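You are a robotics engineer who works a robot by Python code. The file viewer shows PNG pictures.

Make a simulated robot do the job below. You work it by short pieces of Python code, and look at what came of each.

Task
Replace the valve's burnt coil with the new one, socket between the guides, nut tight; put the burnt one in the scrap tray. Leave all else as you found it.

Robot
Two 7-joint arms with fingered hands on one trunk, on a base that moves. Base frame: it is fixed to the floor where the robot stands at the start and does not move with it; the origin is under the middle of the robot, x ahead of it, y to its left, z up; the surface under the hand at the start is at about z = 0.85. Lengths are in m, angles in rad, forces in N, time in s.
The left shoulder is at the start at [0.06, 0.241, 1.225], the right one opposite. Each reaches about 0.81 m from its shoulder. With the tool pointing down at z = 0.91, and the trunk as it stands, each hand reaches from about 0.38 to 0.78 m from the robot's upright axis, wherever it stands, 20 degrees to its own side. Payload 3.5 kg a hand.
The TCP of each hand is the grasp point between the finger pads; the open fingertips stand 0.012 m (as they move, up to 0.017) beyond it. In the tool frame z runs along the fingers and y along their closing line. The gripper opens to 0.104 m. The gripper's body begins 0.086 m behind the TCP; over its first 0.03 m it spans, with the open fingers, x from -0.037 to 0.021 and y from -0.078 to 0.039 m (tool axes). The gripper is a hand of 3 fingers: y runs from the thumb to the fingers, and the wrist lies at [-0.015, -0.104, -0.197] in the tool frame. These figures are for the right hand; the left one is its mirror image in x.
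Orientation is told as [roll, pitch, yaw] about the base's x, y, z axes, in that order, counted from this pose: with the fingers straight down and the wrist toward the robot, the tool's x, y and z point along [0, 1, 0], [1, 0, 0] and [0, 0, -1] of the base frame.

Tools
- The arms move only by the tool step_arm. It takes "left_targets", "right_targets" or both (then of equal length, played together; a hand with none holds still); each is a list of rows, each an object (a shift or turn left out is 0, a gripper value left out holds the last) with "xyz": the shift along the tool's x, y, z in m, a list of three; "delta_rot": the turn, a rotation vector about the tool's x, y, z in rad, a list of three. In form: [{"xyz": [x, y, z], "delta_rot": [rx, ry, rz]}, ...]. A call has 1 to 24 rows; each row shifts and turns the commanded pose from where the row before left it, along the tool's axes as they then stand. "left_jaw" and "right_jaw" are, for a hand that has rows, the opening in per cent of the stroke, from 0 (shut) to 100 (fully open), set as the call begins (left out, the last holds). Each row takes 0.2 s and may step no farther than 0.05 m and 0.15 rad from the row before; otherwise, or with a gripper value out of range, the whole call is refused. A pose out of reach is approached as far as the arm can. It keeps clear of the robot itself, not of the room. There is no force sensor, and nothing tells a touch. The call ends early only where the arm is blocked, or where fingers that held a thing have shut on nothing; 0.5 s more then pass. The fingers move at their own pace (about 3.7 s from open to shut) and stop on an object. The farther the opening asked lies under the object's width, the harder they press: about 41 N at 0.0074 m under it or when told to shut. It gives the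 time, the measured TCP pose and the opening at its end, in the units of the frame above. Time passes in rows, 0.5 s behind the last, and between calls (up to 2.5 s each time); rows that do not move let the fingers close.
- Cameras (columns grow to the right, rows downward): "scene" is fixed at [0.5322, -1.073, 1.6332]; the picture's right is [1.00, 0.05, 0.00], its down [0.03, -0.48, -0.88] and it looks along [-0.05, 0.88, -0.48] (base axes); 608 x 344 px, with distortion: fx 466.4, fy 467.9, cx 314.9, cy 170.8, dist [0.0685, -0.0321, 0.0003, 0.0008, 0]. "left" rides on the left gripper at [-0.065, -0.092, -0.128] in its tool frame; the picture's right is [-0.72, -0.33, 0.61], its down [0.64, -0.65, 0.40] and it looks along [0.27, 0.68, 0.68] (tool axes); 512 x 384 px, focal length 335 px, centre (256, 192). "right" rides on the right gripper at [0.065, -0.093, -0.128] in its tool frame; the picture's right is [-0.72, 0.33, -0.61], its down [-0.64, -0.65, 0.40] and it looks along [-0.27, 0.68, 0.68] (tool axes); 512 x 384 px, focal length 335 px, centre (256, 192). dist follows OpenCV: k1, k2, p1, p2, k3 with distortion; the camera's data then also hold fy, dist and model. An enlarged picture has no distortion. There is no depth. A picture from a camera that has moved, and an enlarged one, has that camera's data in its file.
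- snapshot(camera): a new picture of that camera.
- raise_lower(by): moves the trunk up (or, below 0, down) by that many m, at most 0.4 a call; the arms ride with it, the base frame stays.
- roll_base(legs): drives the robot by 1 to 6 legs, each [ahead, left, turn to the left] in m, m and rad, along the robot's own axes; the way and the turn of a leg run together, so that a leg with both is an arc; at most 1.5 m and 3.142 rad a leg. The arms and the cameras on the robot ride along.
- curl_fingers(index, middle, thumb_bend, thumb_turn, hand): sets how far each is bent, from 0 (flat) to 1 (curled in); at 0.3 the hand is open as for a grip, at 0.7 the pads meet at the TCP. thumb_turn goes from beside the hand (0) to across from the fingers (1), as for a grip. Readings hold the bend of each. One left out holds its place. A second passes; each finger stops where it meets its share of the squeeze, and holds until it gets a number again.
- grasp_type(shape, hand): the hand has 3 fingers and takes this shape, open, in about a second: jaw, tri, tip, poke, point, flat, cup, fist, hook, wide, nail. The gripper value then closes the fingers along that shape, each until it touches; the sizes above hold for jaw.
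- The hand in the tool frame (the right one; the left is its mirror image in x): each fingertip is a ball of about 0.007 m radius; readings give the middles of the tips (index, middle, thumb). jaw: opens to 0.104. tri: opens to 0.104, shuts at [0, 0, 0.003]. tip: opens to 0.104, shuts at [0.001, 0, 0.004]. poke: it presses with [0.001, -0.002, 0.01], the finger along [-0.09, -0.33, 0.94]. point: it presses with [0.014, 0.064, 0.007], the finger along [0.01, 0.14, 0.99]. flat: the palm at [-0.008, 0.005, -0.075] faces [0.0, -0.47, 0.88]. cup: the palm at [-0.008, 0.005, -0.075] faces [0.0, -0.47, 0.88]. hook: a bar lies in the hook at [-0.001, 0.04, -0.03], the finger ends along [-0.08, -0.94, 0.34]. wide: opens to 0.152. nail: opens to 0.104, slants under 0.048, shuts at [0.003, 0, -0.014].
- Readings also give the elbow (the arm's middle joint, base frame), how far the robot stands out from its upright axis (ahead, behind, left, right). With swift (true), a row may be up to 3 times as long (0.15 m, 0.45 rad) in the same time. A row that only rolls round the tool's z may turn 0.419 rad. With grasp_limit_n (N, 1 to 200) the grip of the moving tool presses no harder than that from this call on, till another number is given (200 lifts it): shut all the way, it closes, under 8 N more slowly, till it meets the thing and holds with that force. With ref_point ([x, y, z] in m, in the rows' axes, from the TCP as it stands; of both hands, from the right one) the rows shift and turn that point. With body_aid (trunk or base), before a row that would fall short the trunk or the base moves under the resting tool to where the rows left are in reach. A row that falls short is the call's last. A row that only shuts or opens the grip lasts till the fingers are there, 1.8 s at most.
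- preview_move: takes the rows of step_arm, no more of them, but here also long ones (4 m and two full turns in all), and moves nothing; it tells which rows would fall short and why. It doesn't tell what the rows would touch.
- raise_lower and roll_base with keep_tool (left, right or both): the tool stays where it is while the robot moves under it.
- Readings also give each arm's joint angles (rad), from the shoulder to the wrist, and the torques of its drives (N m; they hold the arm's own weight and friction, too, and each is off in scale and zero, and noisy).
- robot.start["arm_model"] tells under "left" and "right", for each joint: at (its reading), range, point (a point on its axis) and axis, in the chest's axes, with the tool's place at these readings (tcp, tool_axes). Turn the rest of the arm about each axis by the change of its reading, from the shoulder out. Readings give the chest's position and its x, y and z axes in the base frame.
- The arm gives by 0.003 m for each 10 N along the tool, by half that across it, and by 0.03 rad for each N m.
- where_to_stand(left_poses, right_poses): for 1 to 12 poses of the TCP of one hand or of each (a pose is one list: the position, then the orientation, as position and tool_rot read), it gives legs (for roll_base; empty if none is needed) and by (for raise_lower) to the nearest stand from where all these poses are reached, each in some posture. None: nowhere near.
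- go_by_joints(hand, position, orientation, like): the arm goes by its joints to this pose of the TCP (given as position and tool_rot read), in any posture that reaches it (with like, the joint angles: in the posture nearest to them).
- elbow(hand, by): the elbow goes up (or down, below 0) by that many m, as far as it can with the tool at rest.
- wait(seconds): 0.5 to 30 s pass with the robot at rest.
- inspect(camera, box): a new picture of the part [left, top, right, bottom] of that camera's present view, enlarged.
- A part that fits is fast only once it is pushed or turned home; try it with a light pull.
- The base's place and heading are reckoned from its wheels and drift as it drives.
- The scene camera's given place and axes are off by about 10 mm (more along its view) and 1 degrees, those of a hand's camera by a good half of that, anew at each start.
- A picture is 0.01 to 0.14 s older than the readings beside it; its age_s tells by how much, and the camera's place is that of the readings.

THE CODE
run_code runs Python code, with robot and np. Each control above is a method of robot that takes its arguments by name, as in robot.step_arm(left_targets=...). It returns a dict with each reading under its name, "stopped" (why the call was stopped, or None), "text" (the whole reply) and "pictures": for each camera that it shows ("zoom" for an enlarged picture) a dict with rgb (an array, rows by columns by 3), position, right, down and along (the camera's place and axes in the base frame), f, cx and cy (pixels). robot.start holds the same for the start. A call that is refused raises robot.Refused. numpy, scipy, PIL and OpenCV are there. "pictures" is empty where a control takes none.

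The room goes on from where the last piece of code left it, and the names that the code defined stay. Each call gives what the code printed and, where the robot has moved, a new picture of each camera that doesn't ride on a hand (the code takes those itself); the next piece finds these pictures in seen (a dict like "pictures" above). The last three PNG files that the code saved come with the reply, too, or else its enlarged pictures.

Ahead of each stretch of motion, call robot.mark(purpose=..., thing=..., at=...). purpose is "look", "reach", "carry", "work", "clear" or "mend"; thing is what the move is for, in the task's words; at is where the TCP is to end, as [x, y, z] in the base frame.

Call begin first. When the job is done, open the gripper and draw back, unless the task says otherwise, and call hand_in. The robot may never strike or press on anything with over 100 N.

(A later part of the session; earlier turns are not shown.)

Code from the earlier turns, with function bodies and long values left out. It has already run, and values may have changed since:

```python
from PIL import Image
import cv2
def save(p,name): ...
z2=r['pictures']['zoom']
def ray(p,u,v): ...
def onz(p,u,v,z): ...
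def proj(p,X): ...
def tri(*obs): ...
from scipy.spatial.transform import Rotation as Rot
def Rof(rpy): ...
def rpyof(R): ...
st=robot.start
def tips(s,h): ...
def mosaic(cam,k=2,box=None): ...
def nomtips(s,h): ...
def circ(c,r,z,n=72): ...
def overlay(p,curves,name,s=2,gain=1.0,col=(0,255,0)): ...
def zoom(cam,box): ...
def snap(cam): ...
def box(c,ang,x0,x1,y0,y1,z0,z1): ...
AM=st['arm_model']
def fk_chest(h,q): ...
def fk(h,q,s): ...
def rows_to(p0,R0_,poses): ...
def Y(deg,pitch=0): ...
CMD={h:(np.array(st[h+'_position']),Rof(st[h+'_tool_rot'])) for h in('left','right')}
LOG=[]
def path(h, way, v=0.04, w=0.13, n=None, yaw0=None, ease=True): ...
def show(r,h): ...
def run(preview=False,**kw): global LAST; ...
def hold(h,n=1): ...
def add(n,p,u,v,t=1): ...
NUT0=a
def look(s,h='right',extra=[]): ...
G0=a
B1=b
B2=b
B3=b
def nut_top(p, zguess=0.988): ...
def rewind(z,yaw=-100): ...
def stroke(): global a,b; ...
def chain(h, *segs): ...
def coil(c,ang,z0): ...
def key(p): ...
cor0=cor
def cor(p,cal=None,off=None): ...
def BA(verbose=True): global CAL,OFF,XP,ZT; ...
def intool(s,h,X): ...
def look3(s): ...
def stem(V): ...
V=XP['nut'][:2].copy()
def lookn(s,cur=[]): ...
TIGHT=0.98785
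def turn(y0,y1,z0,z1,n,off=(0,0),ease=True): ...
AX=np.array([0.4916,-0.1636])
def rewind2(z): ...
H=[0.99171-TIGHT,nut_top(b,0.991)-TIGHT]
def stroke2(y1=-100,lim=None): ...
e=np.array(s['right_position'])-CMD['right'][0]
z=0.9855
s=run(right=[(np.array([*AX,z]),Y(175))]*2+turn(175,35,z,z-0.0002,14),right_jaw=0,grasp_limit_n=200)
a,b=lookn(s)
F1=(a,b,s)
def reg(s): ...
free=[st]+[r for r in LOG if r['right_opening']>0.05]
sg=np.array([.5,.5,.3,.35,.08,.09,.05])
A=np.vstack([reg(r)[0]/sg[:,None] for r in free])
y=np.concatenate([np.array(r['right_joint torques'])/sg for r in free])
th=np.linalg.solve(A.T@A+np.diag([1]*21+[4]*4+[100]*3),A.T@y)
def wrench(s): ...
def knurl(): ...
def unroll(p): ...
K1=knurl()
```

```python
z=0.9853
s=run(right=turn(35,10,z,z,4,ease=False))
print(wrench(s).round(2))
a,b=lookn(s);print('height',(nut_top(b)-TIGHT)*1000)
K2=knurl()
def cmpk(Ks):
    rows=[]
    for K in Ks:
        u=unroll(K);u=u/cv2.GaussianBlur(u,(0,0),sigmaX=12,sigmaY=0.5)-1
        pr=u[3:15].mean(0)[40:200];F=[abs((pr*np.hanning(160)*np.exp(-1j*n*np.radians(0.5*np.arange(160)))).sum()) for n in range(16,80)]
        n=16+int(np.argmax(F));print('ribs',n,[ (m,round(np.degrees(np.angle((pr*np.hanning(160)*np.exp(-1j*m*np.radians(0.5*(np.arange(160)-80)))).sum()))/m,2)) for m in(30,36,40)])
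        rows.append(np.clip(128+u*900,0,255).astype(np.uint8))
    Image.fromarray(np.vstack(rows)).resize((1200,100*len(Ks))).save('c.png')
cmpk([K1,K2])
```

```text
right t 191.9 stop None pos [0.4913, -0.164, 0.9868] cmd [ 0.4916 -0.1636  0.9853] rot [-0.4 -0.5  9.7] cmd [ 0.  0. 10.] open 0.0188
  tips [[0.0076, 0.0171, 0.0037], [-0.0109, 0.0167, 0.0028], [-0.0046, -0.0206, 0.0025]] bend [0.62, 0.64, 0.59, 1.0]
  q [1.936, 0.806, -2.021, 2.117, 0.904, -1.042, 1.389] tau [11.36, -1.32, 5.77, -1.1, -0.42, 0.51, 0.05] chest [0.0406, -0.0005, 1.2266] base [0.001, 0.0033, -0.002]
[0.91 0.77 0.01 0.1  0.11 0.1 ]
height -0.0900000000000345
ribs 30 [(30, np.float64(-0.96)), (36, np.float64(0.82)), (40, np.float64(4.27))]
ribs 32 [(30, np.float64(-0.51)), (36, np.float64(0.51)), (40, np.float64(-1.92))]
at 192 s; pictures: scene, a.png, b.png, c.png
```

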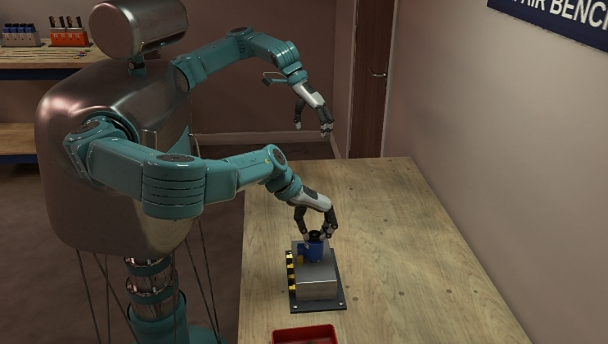

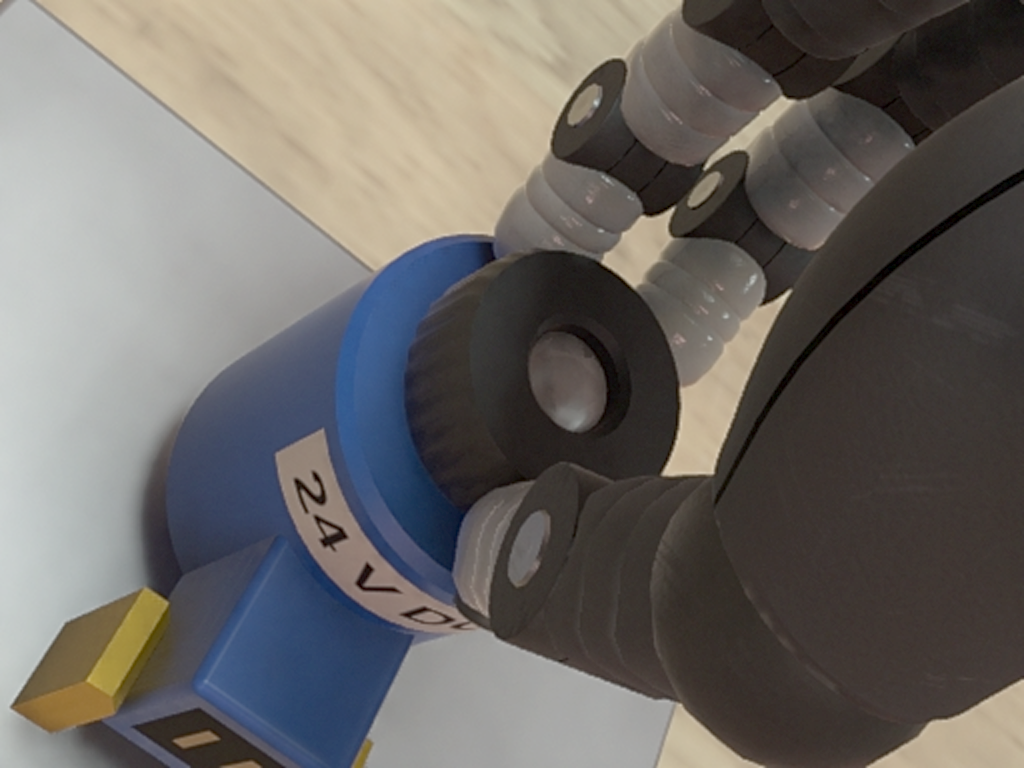

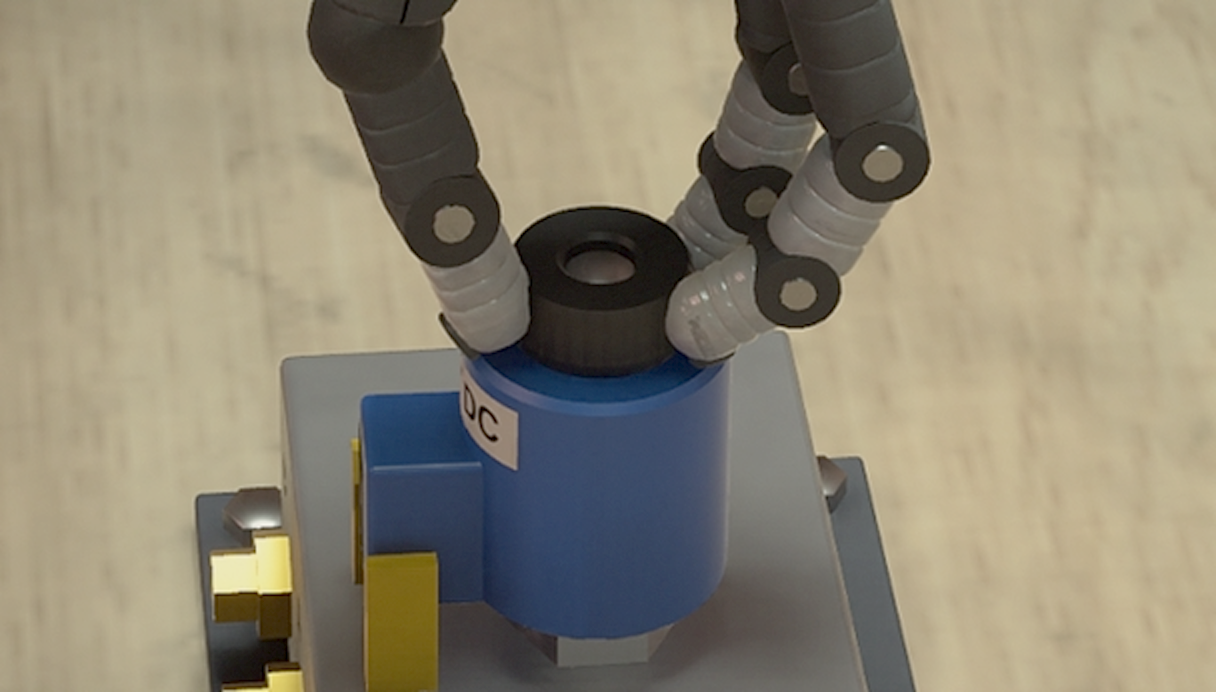

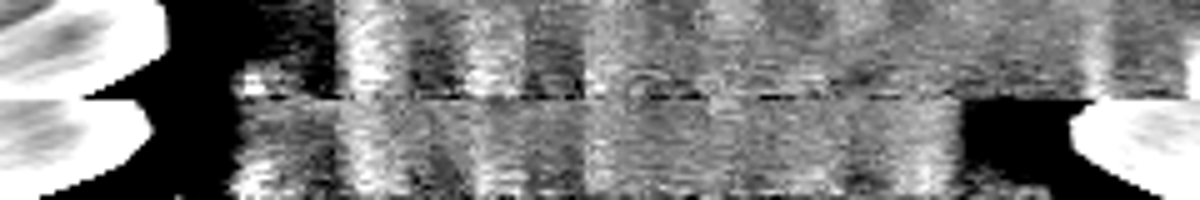

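```python
F2=(a,b,s)
s=run(right=turn(10,-8,z,z,3,ease=False))
print(wrench(s).round(2))
a,b=lookn(s);print('height',(nut_top(b)-TIGHT)*1000)
K3=knurl();cmpk([K1,K2,K3])
```

```text
right t 193.0 stop None pos [0.4905, -0.1657, 0.9854] cmd [ 0.4916 -0.1636  0.9853] rot [ 0.1 -0.5 -8. ] cmd [ 0.  0. -8.] open 0.0182
  tips [[0.0077, 0.0178, 0.0033], [-0.0109, 0.0167, 0.0028], [-0.0017, -0.0199, 0.0016]] bend [0.62, 0.64, 0.59, 1.0]
  q [1.904, 0.71, -1.995, 2.112, 0.888, -1.276, 1.724] tau [11.11, -2.25, 6.48, -0.74, -0.53, 0.49, 0.18] chest [0.0394, -0.0012, 1.2298] base [0.001, 0.0033, -0.002]
[ 0.67  2.76  0.39 -0.02  0.07 -0.1 ]
height -0.14999999999998348
ribs 30 [(30, np.float64(-0.96)), (36, np.float64(0.82)), (40, np.float64(4.27))]
ribs 32 [(30, np.float64(-0.51)), (36, np.float64(0.51)), (40, np.float64(-1.92))]
ribs 16 [(30, np.float64(-4.34)), (36, np.float64(-0.34)), (40, np.float64(-1.95))]
at 193 s; pictures: scene, a.png, b.png, c.png
```

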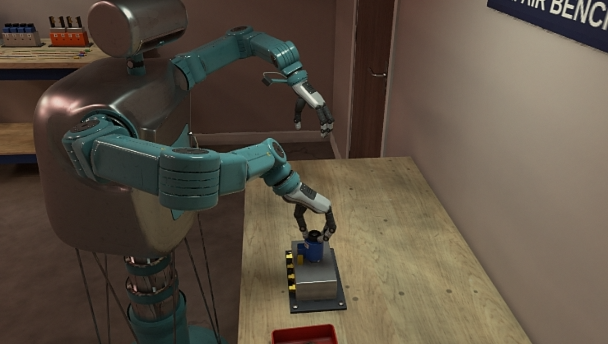

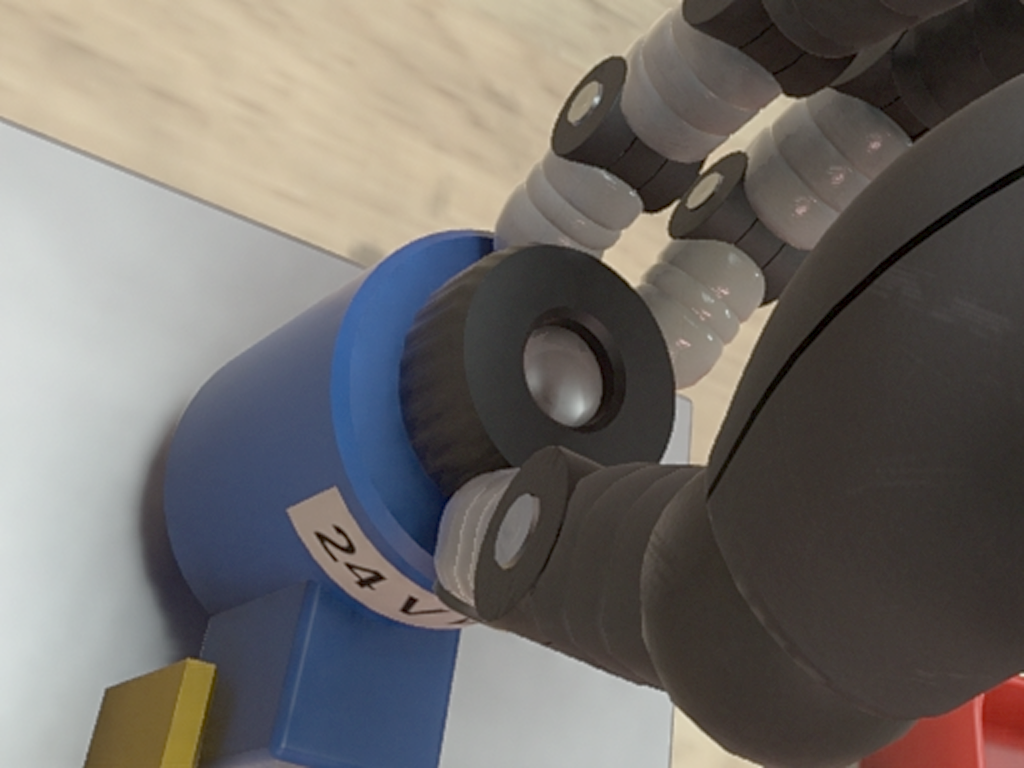

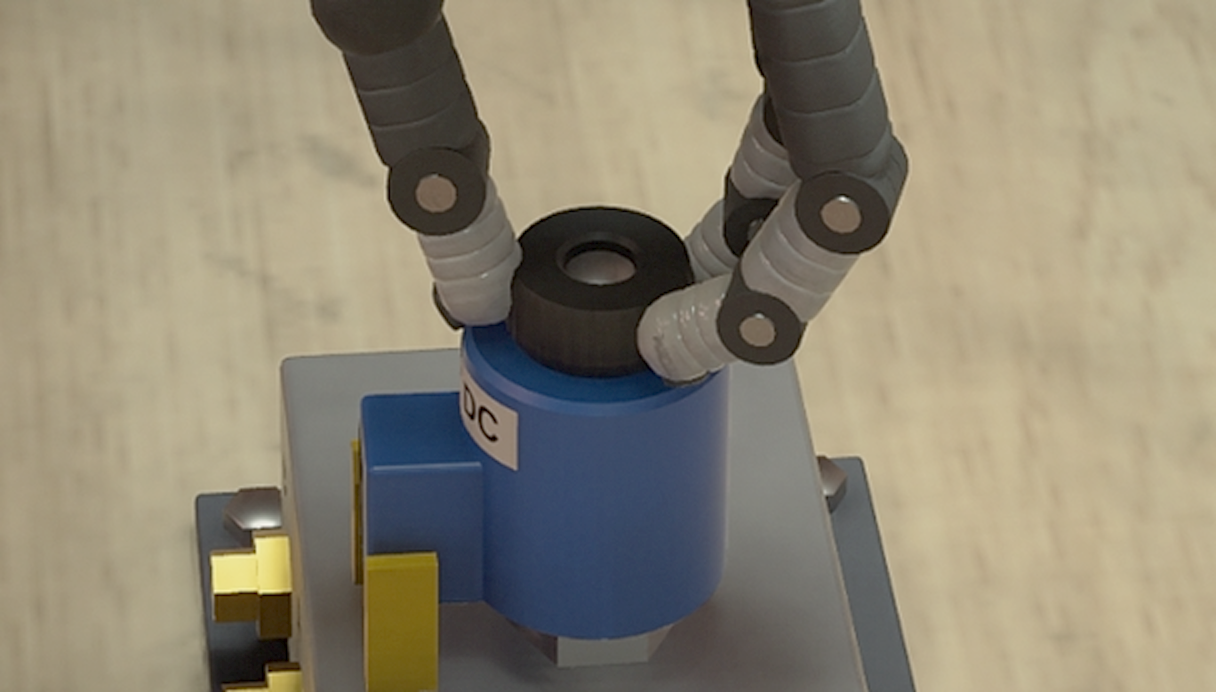

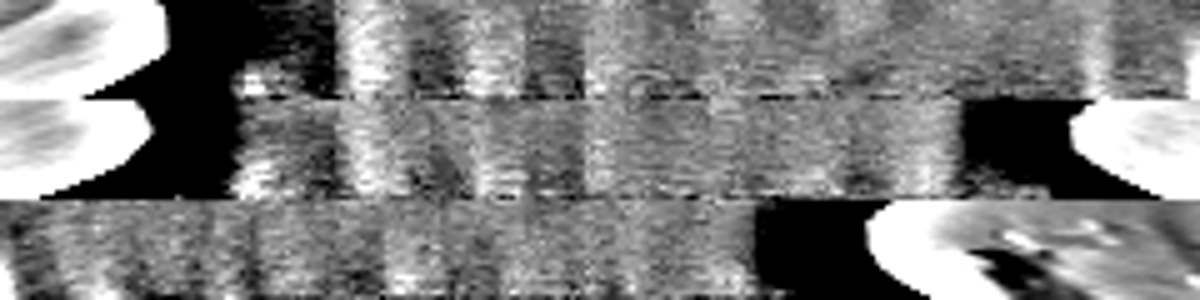

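```python
F3=(a,b,s)
s=run(right=turn(-8,-38,z,z,4,ease=False))
print(wrench(s).round(2))
a,b=lookn(s);print('height',(nut_top(b)-TIGHT)*1000)
K4=knurl();cmpk([K1,K2,K3,K4])
```

```text
right t 194.4 stop None pos [0.4913, -0.1659, 0.9859] cmd [ 0.4916 -0.1636  0.9853] rot [  0.   -0.4 -37.6] cmd [  0.   0. -38.] open 0.0182
  tips [[0.0072, 0.0175, 0.0037], [-0.0109, 0.0167, 0.0028], [-0.0017, -0.0199, 0.0016]] bend [0.61, 0.64, 0.59, 1.0]
  q [1.869, 0.536, -1.932, 1.995, 1.052, -1.613, 2.159] tau [12.58, -1.17, 6.33, -0.63, -0.4, 0.32, 0.39] chest [0.0397, -0.0004, 1.2261] base [0.001, 0.0033, -0.002]
[ 0.02  3.18  0.84  0.07  0.03 -0.34]
height -0.21000000000004349
ribs 30 [(30, np.float64(-0.96)), (36, np.float64(0.82)), (40, np.float64(4.27))]
ribs 32 [(30, np.float64(-0.51)), (36, np.float64(0.51)), (40, np.float64(-1.92))]
ribs 16 [(30, np.float64(-4.34)), (36, np.float64(-0.34)), (40, np.float64(-1.95))]
ribs 18 [(30, np.float64(4.44)), (36, np.float64(4.67)), (40, np.float64(-3.94))]
at 194 s; pictures: scene, a.png, b.png, c.png
```

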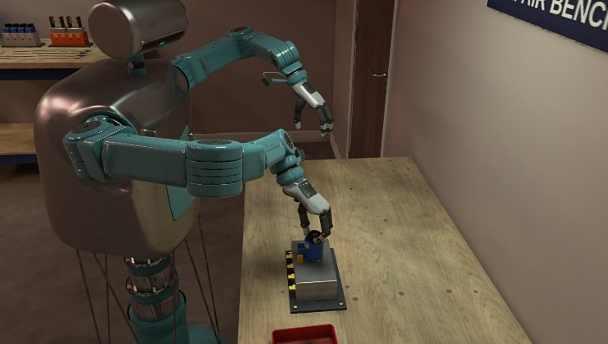

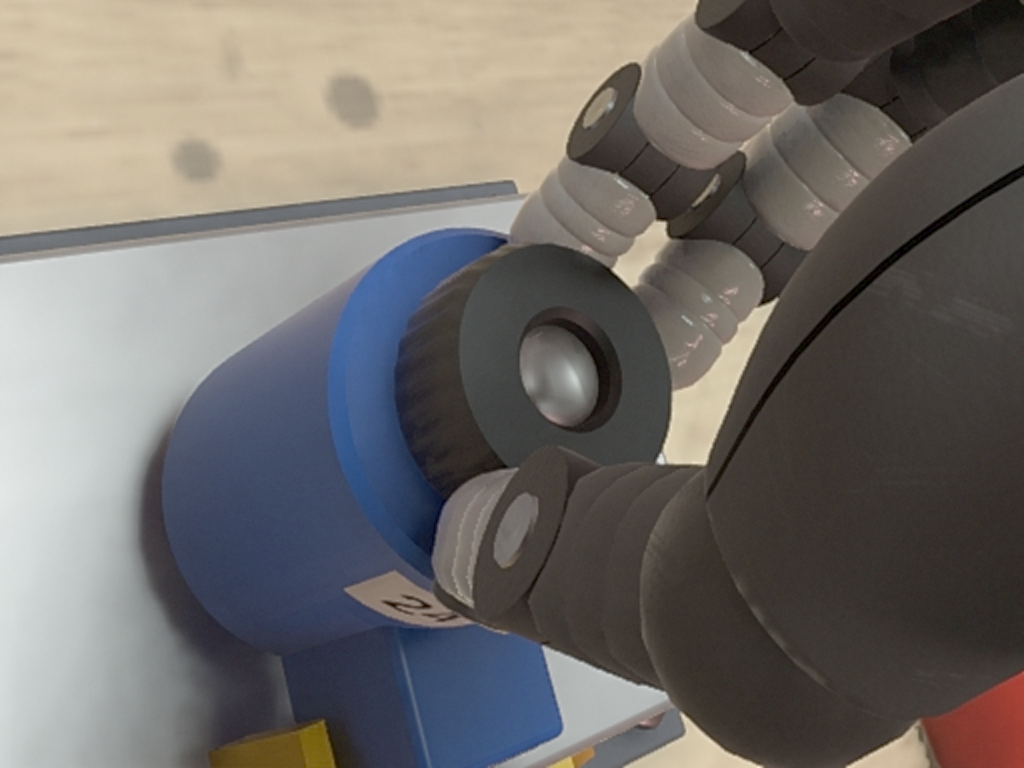

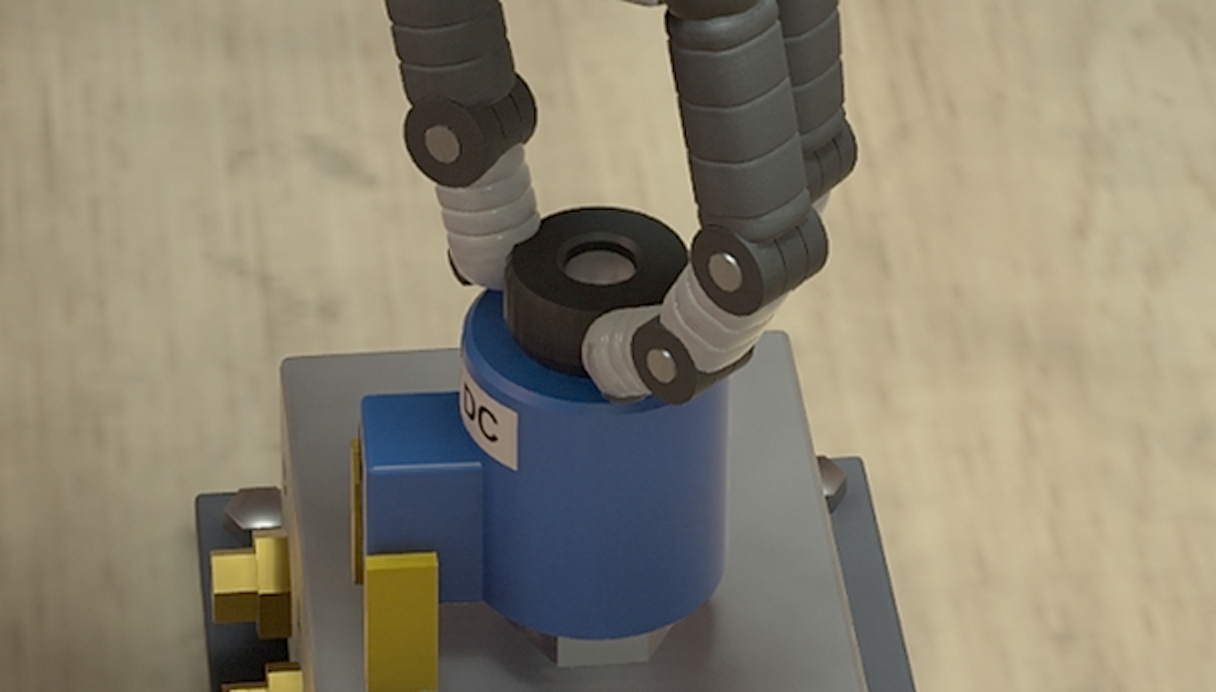

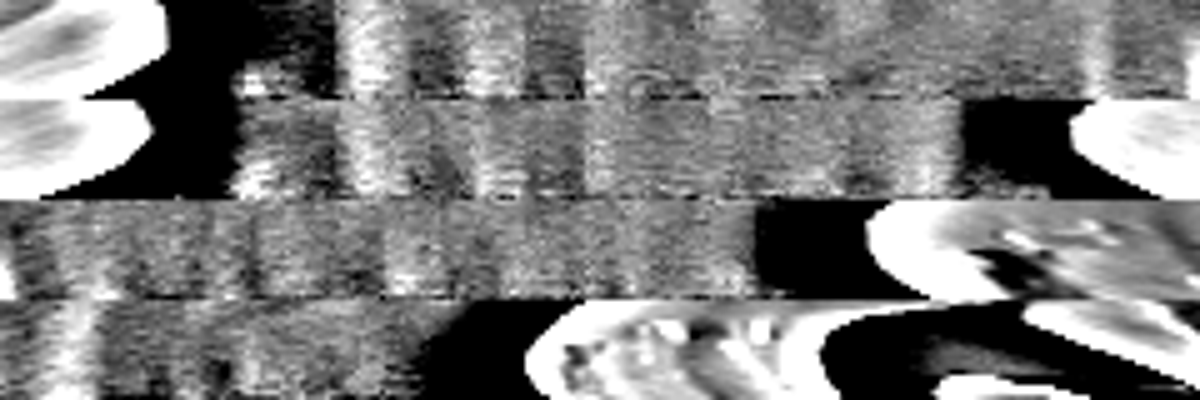

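```python
F4=(a,b,s)
s=run(right=turn(-38,-56,z,z,3,ease=False))
print(wrench(s).round(2))
a,b=lookn(s);print('height',(nut_top(b)-TIGHT)*1000);F5=(a,b,s)
def unroll_h(p,uv):
    c=onz(cor0(p),uv[0]/2,uv[1]/2,0.9875)
    an=np.radians(np.arange(20,200,0.5));zs=np.linspace(0.9855,0.9755,20)
    m=np.array([proj(cor0(p),np.c_[c[0]+0.016*np.cos(an),c[1]+0.016*np.sin(an),np.full(len(an),z_)]) for z_ in zs],np.float32)
    u=cv2.remap(p['rgb'].mean(2).astype(np.float32),m[...,0],m[...,1],cv2.INTER_LINEAR)
    return np.clip(128+900*(u/cv2.GaussianBlur(u,(0,0),sigmaX=10,sigmaY=0.5)-1),0,255).astype(np.uint8)
Image.fromarray(np.vstack([unroll_h(G0,(576,371)),unroll_h(F1[0],(563,375)),unroll_h(F2[0],(575,380)),unroll_h(F3[0],(570,372)),unroll_h(F4[0],(566,371)),unroll_h(F5[0],(566,371))])).resize((1440,600)).save('c.png')
```

```text
right t 195.4 stop None pos [0.4908, -0.1658, 0.9858] cmd [ 0.4916 -0.1636  0.9853] rot [  0.1  -0.6 -55.6] cmd [  0.   0. -56.] open 0.0181
  tips [[0.0058, 0.0179, 0.004], [-0.0109, 0.0167, 0.0028], [-0.0017, -0.0199, 0.0016]] bend [0.61, 0.64, 0.59, 1.0]
  q [1.838, 0.438, -1.899, 1.866, 1.183, -1.763, 2.391] tau [13.04, -2.21, 7.06, -1.88, -0.76, 0.56, 0.45] chest [0.0395, -0.0003, 1.2263] base [0.001, 0.0033, -0.002]
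[ 3.01  4.97  0.49 -0.03  0.1  -0.43]
height -0.22999999999995246
at 195 s; pictures: scene, a.png, b.png, c.png
```

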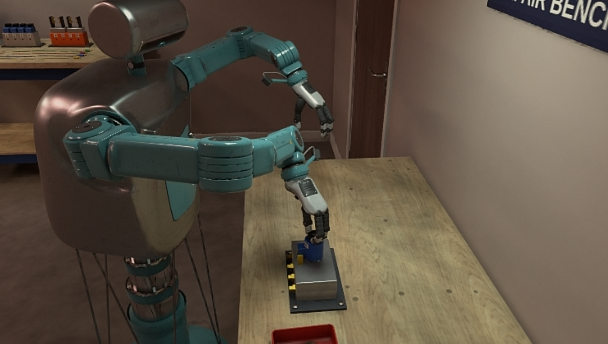

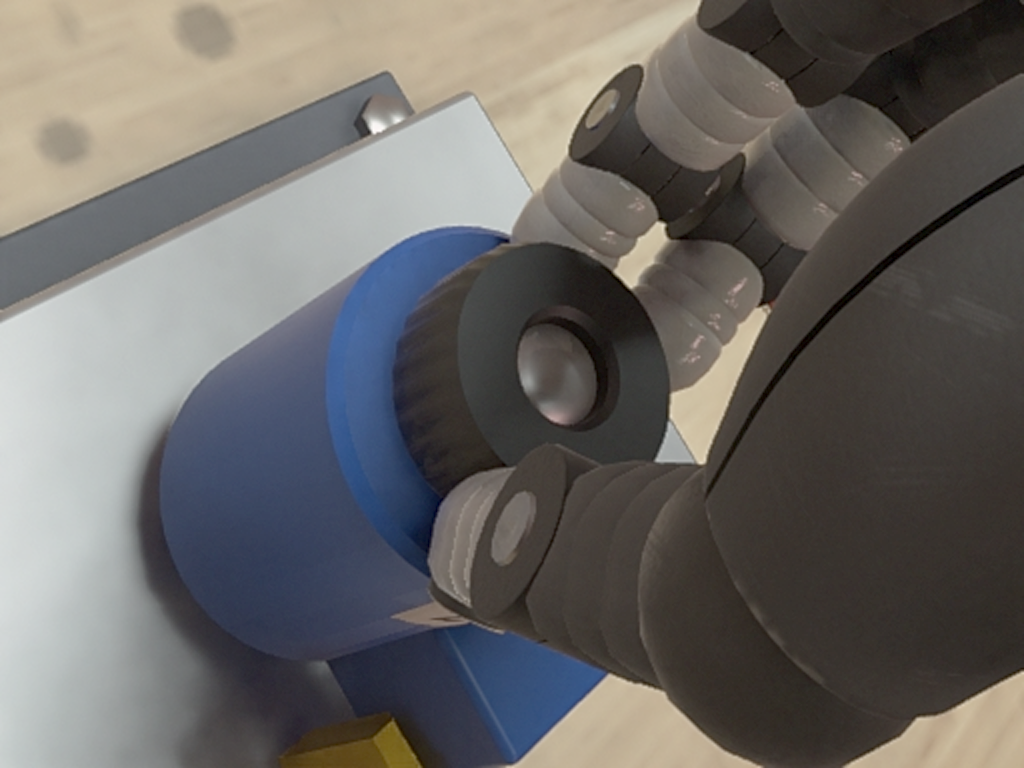

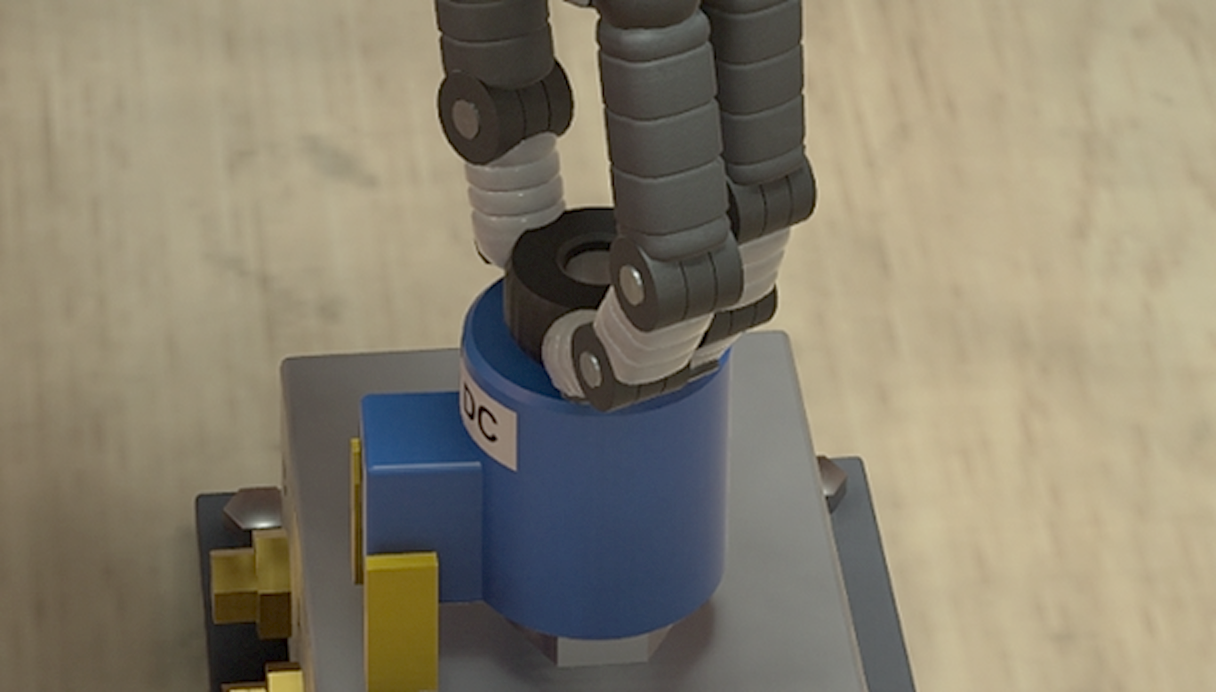

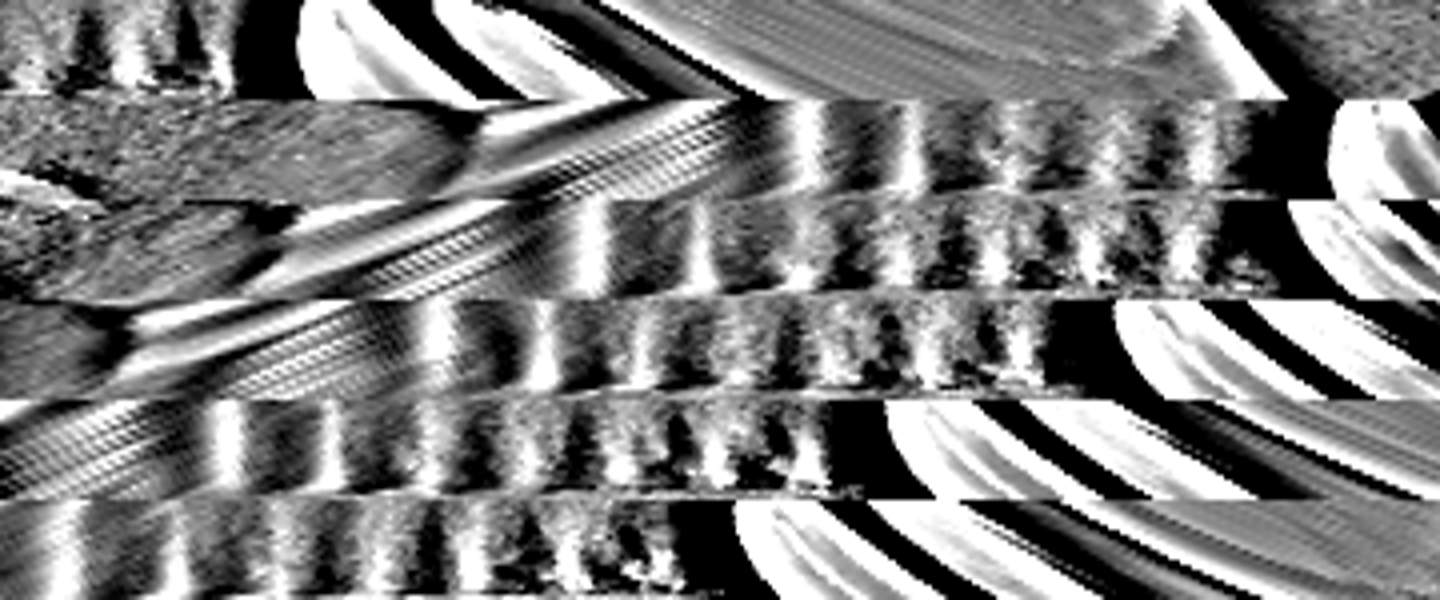

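```python
s=run(right=turn(-56,-86,z,z-0.0001,5,ease=False))
print(wrench(s).round(2))
a,b=lookn(s);F6=(a,b,s)
def unroll_h(p,uv):
    c=onz(cor0(p),uv[0]/2,uv[1]/2,0.9875)
    an=np.radians(np.arange(-50,130,0.5));zs=np.linspace(0.9855,0.9755,20)
    m=np.array([proj(cor0(p),np.c_[c[0]+0.016*np.cos(an),c[1]+0.016*np.sin(an),np.full(len(an),z_)]) for z_ in zs],np.float32)
    u=cv2.remap(p['rgb'].mean(2).astype(np.float32),m[...,0],m[...,1],cv2.INTER_LINEAR)
    return np.clip(128+900*(u/cv2.GaussianBlur(u,(0,0),sigmaX=10,sigmaY=0.5)-1),0,255).astype(np.uint8)
Image.fromarray(np.vstack([unroll_h(F[0],(565,370)) for F in(F4,F5,F6)])).resize((1440,300)).save('c.png')
```

```text
right t 197.4 stop stopped in row 5 (right hand): the held thing left the tool; the commanded pose is now the measured one pos [0.498, -0.1771, 0.9862] cmd [ 0.4916 -0.1636  0.9852] rot [  0.3  -1.  -86.5] cmd [  0.   0. -86.] open 0.0071
  tips [[0.0029, 0.0062, 0.0021], [-0.0112, 0.007, 0.0043], [0.0136, 0.0074, -0.0044]] bend [0.71, 0.7, 0.75, 0.96]
  q [1.904, 0.288, -2.025, 1.574, 1.524, -1.796, 2.728] tau [13.31, -3.48, 7.19, 0.34, 0.83, 0.46, -0.15] chest [0.0407, -0.0008, 1.2278] base [0.0009, 0.0035, -0.002]
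[-3.96  7.45  1.85 -0.03 -0.05  0.01]
at 198 s; pictures: scene, a.png, b.png, c.png
```

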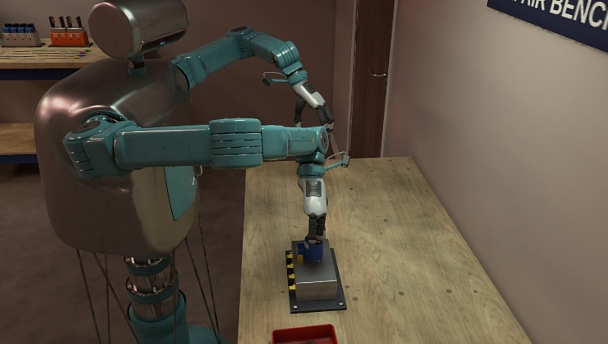

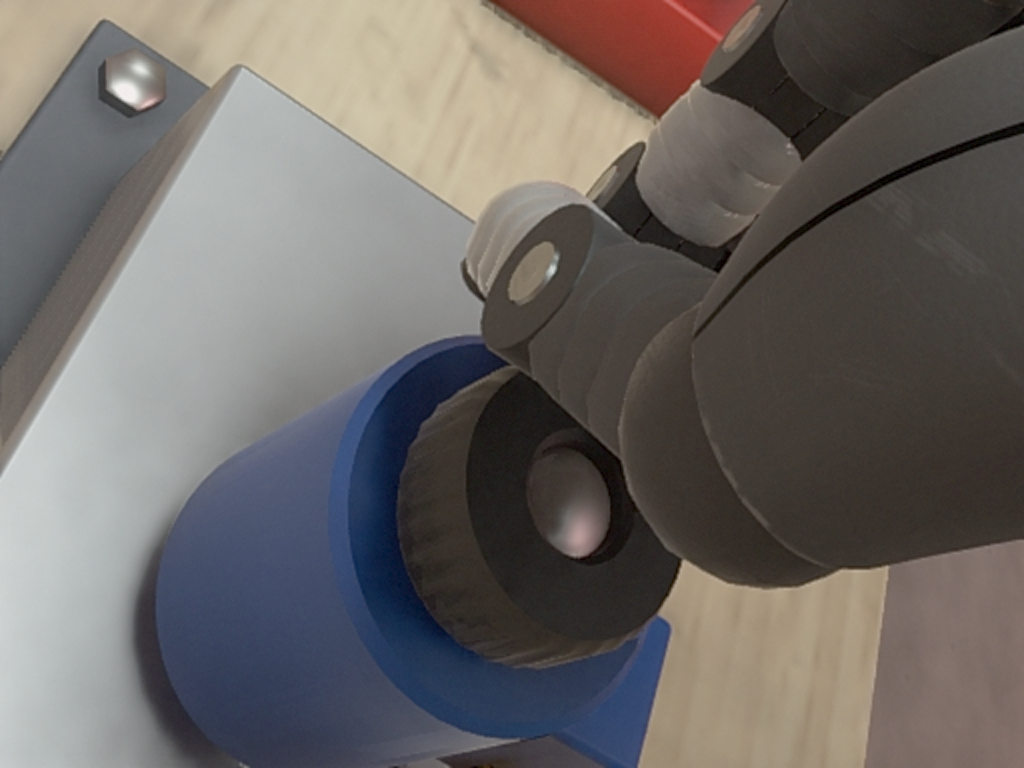

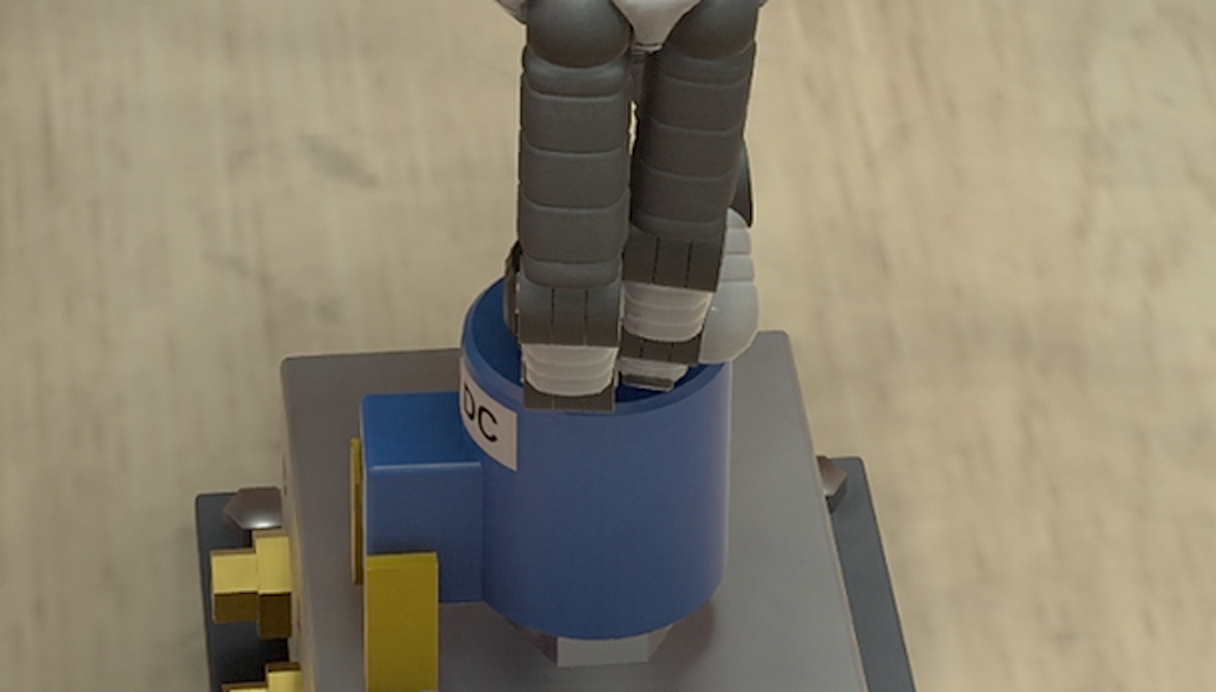

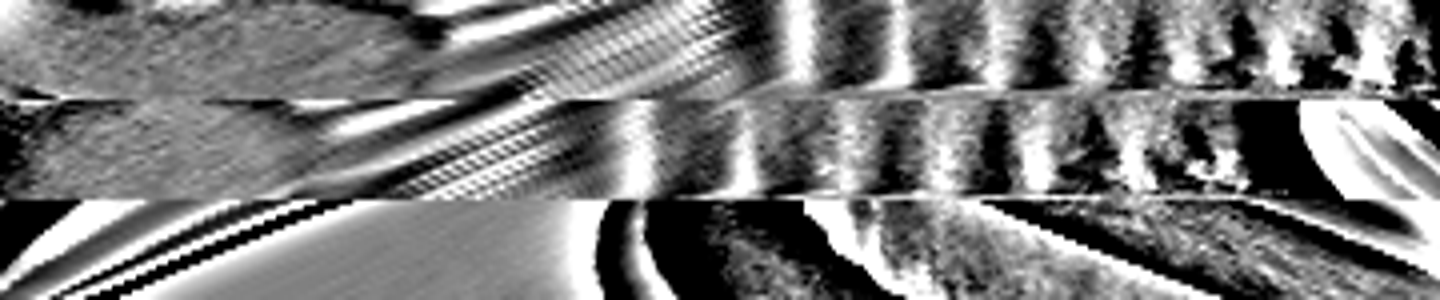

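```python
CMD['right']=(np.array(s['right_position']),Rof(s['right_tool_rot']))
def fitc(p,uv):
    # centre of the nut's top from the rim of its top face and of its bore
    q=cor0(p);c0=onz(q,uv[0]/2,uv[1]/2,0.9875);g=np.log(cv2.GaussianBlur(p['rgb'].mean(2).astype(np.float32),(0,0),0.7)+5)
    def ring(c,r):
        m=proj(q,circ(c,r,0.9875,120)).astype(np.float32);return cv2.remap(g,m[None,:,0],m[None,:,1],cv2.INTER_LINEAR)[0]
    best=max(((sum(np.minimum(np.abs(ring(c0+[dx,dy,0],r+0.0002)-ring(c0+[dx,dy,0],r-0.0002)),0.15).sum() for r in(0.015,0.0073)),dx,dy) for dx in np.arange(-.0012,.00121,.0001) for dy in np.arange(-.0012,.00121,.0001)))
    return proj(q,c0+[best[1],best[2],0])[0]*2
UV=[(563,375),(575,380),(570,372),(566,371),(563,369),(573,500)];FS=[F1,F2,F3,F4,F5,F6]
UV=[fitc(F[0],u) for F,u in zip(FS,UV)];print(UV)
def unroll_h(p,uv,a0=-20,a1=190):
    c=onz(cor0(p),uv[0]/2,uv[1]/2,0.9875)
    an=np.radians(np.arange(a0,a1,0.5));zs=np.linspace(0.9855,0.9755,20)
    m=np.array([proj(cor0(p),np.c_[c[0]+0.016*np.cos(an),c[1]+0.016*np.sin(an),np.full(len(an),z_)]) for z_ in zs],np.float32)
    u=cv2.remap(p['rgb'].mean(2).astype(np.float32),m[...,0],m[...,1],cv2.INTER_LINEAR)
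    u=u/cv2.GaussianBlur(u,(0,0),sigmaX=10,sigmaY=0.5)-1
    d=p['position'][:2]-c[:2];ac=np.arctan2(d[1],d[0])-np.radians(32)
    w=np.clip(np.cos(np.clip((an-ac)/np.radians(24),-1,1)*np.pi/2),0,1)**2
    F=(u[4:16].mean(0)*w*np.exp(1j*30*an)).sum();print('phase',round(np.degrees(np.angle(F))/30%12,1),round(abs(F),2))
    return np.clip(128+900*u,0,255).astype(np.uint8)
Image.fromarray(np.vstack([unroll_h(NUT0,fitc(NUT0,(582,378)))]+[unroll_h(F[0],u) for F,u in zip(FS,UV)])).resize((1470,700)).save('c.png')
```

```text
[array([568.4166, 370.6711]), array([579.2334, 372.3125]), array([574.3507, 367.6116]), array([569.5443, 367.4894]), array([567.5073, 365.9808]), array([581.0408, 494.4924])]
phase 0.2 1.12
phase 10.3 0.0
phase 2.4 1.98
phase 4.7 2.02
phase 2.2 2.4
phase 8.7 2.16
phase 3.7 0.77
at 198 s; pictures: c.png
```

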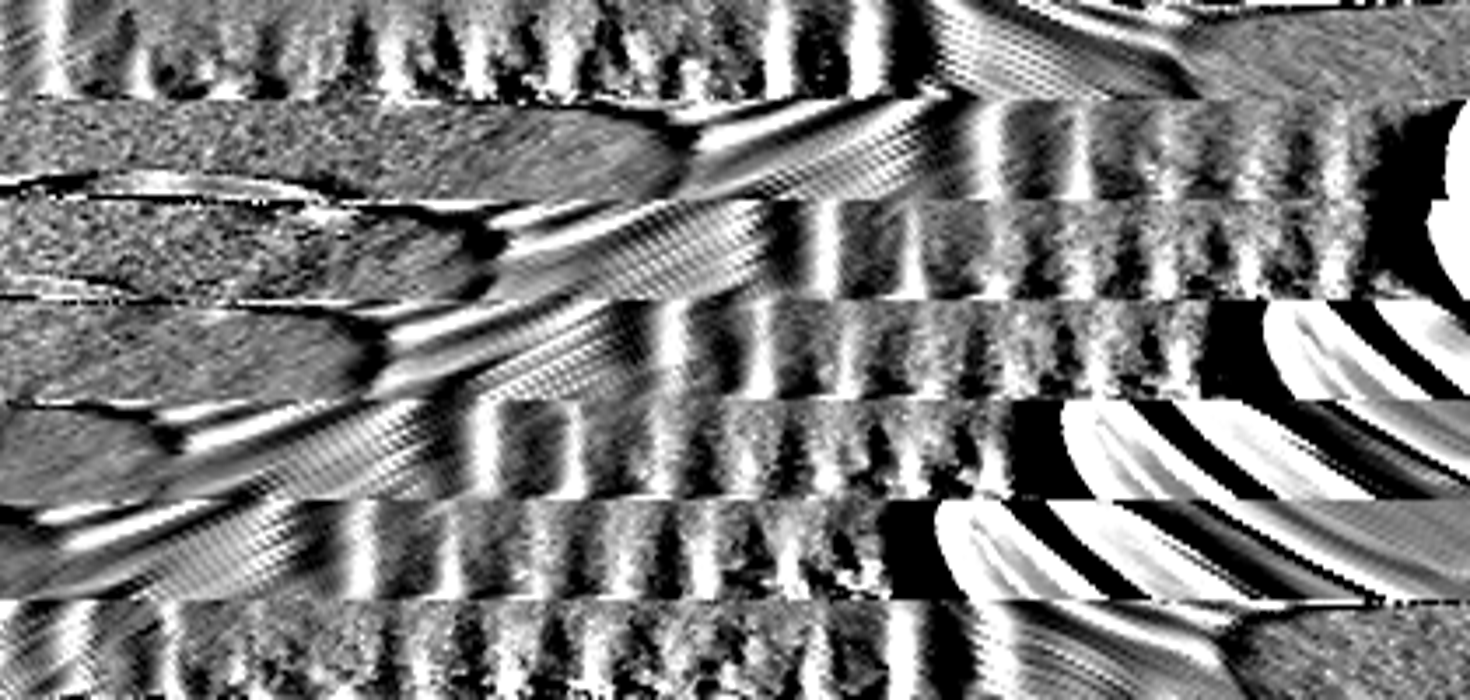

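```python
p=CMD['right'][0].copy();yw=float(np.degrees(s['right_tool_rot'][2]))
robot.mark(purpose='clear',thing='nut',at=[0.498,-0.19,1.06])
P=path('right',[(p+[0.0005,-0.004,0.004],yw),(p+[0.0005,-0.006,0.022],yw),([0.498,-0.19,1.06],-75)],v=0.014,w=0.12)
print(np.array([q for q,_ in P]))
s=run(right=P)
a,b=lookn(s)
hs=[(nut_top(zoom('scene',[280,215,350,265]))-TIGHT)*1000 for _ in range(4)];print('same box as while turning',hs)
Z2=[zoom('scene',[280,222,350,272]) for _ in range(4)];print('same box as at the start',[(nut_top(q)-nut_top(z2))*1000 for q in Z2])
print([(nut_top(F[1])-TIGHT)*1000 for F in FS[:5]])
```

```text
[[ 0.4985 -0.1812  0.9905]
 [ 0.4985 -0.1826  1.002 ]
 [ 0.4985 -0.184   1.0155]
 [ 0.4984 -0.1857  1.029 ]
 [ 0.4983 -0.1875  1.0425]
 [ 0.4981 -0.1891  1.0539]
 [ 0.498  -0.19    1.06  ]]
right t 199.5 stop None pos [0.4959, -0.186, 1.0604] cmd [ 0.498 -0.19   1.06 ] rot [  0.1   0.1 -74.7] cmd [  0.   0. -75.] open 0.0003
  tips [[0.0051, 0.007, 0.0034], [-0.0111, 0.0001, 0.0025], [0.0015, -0.0029, 0.0008]] bend [0.69, 0.72, 0.71, 1.0]
  q [2.103, 0.38, -2.016, 1.716, 1.555, -1.78, 2.515] tau [13.19, 0.34, 4.92, -2.21, -0.4, -0.46, 0.05] chest [0.0391, 0.0003, 1.2282] base [0.001, 0.0033, -0.002]
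same box as while turning [np.float64(-0.21000000000004349), np.float64(-0.21000000000004349), np.float64(-0.21000000000004349), np.float64(-0.21000000000004349)]
same box as at the start [np.float64(-0.040000000000040004), np.float64(-0.040000000000040004), np.float64(-0.040000000000040004), np.float64(-0.040000000000040004)]
[np.float64(-0.0900000000000345), np.float64(-0.0900000000000345), np.float64(-0.14999999999998348), np.float64(-0.21000000000004349), np.float64(-0.22999999999995246)]
at 199 s; pictures: scene, a.png, b.png
```

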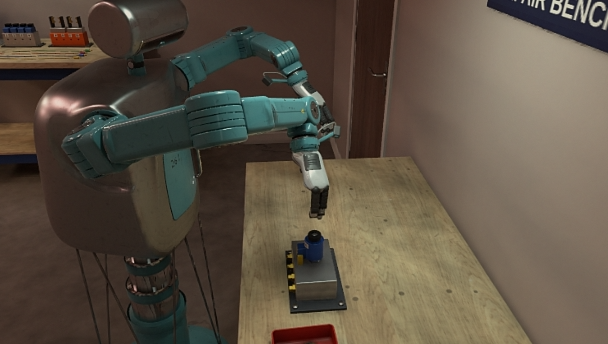

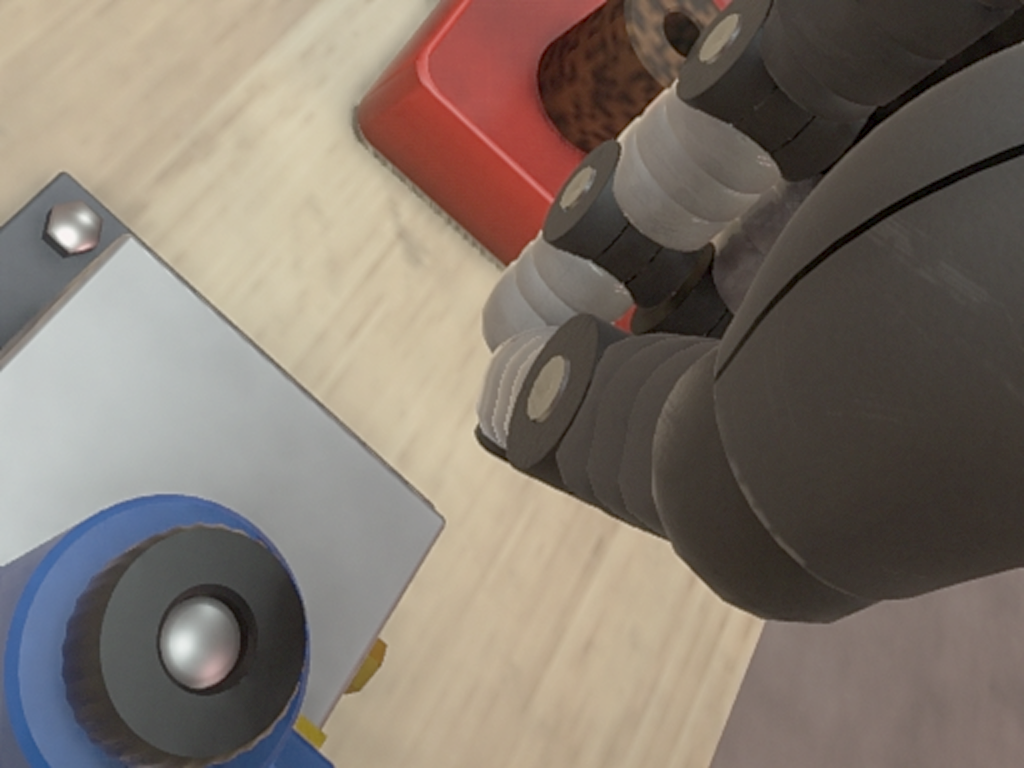

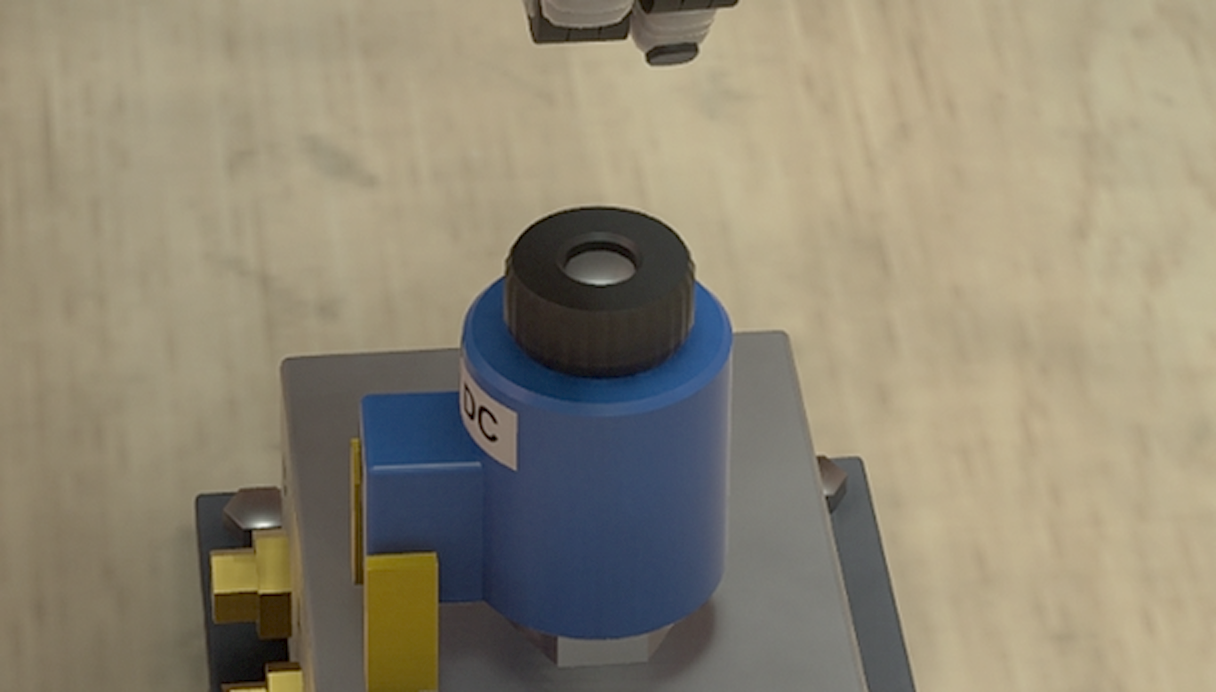

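```python
F7=(a,b,s)
def rim(p,a0,a1):
    q=cor(p);g=p['rgb'].astype(float).mean(2)
    an=np.radians(np.linspace(a1,a0,200));X=np.c_[V[0]+0.015*np.cos(an),V[1]+0.015*np.sin(an),np.full(200,0.9875)]
    uv=proj(q,X);dv=(proj(q,X+[0,0,0.001])-uv)[:,1].mean();out=[]
    for u in range(int(np.ceil(uv[0,0])),int(uv[-1,0])):
        v=np.interp(u,uv[:,0],uv[:,1]);v0=int(round(v));col=g[v0-14:v0+6,u];i=int(np.argmin(np.diff(col)))+v0-14
        hi=g[i-4:i-2,u].mean();lo=g[i+4:i+6,u].mean()
        out.append((i-2.5+((g[i-2:i+4,u]-lo)/(hi-lo)).sum()-v)/dv)
    return round(float(np.mean(out)),3)
for n,p in[('start',z2),('now,startbox',Z2[0]),('-100deg',B1),('-275',B2),('-550',B3)]+[('F%d'%(i+1),F[1]) for i,F in enumerate(FS[:5])]+[('now',b)]:
    print(n,rim(p,88,112),rim(p,60,120))
zz=zoom('right',[120,280,230,362]);c=proj(cor(zz),[*V,0.9875])[0]*2
uvz=fitc(zz,fitc(zz,c));print(c,uvz)
Image.fromarray(np.vstack([unroll_h(NUT0,fitc(NUT0,(582,378)))]+[unroll_h(F[0],u) for F,u in zip(FS[3:],UV[3:])]+[unroll_h(zz,uvz)])).resize((1470,500)).save('c.png')
overlay(zz,[],'a.png',2,1.5);
```

```text
start 0.216 0.19
now,startbox 0.17 0.136
-100deg 0.39 0.37
-275 0.882 0.834
-550 1.668 1.611
F1 0.18 0.155
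F2 0.178 0.154
F3 0.132 0.103
F4 0.056 0.053
F5 0.014 1.241
now 0.092 0.086
[360.2158 374.8164] [362.5849 370.1414]
phase 0.2 1.12
phase 2.2 2.4
phase 8.7 2.16
phase 3.7 0.77
phase 3.0 0.96
at 199 s; pictures: c.png, a.png
```

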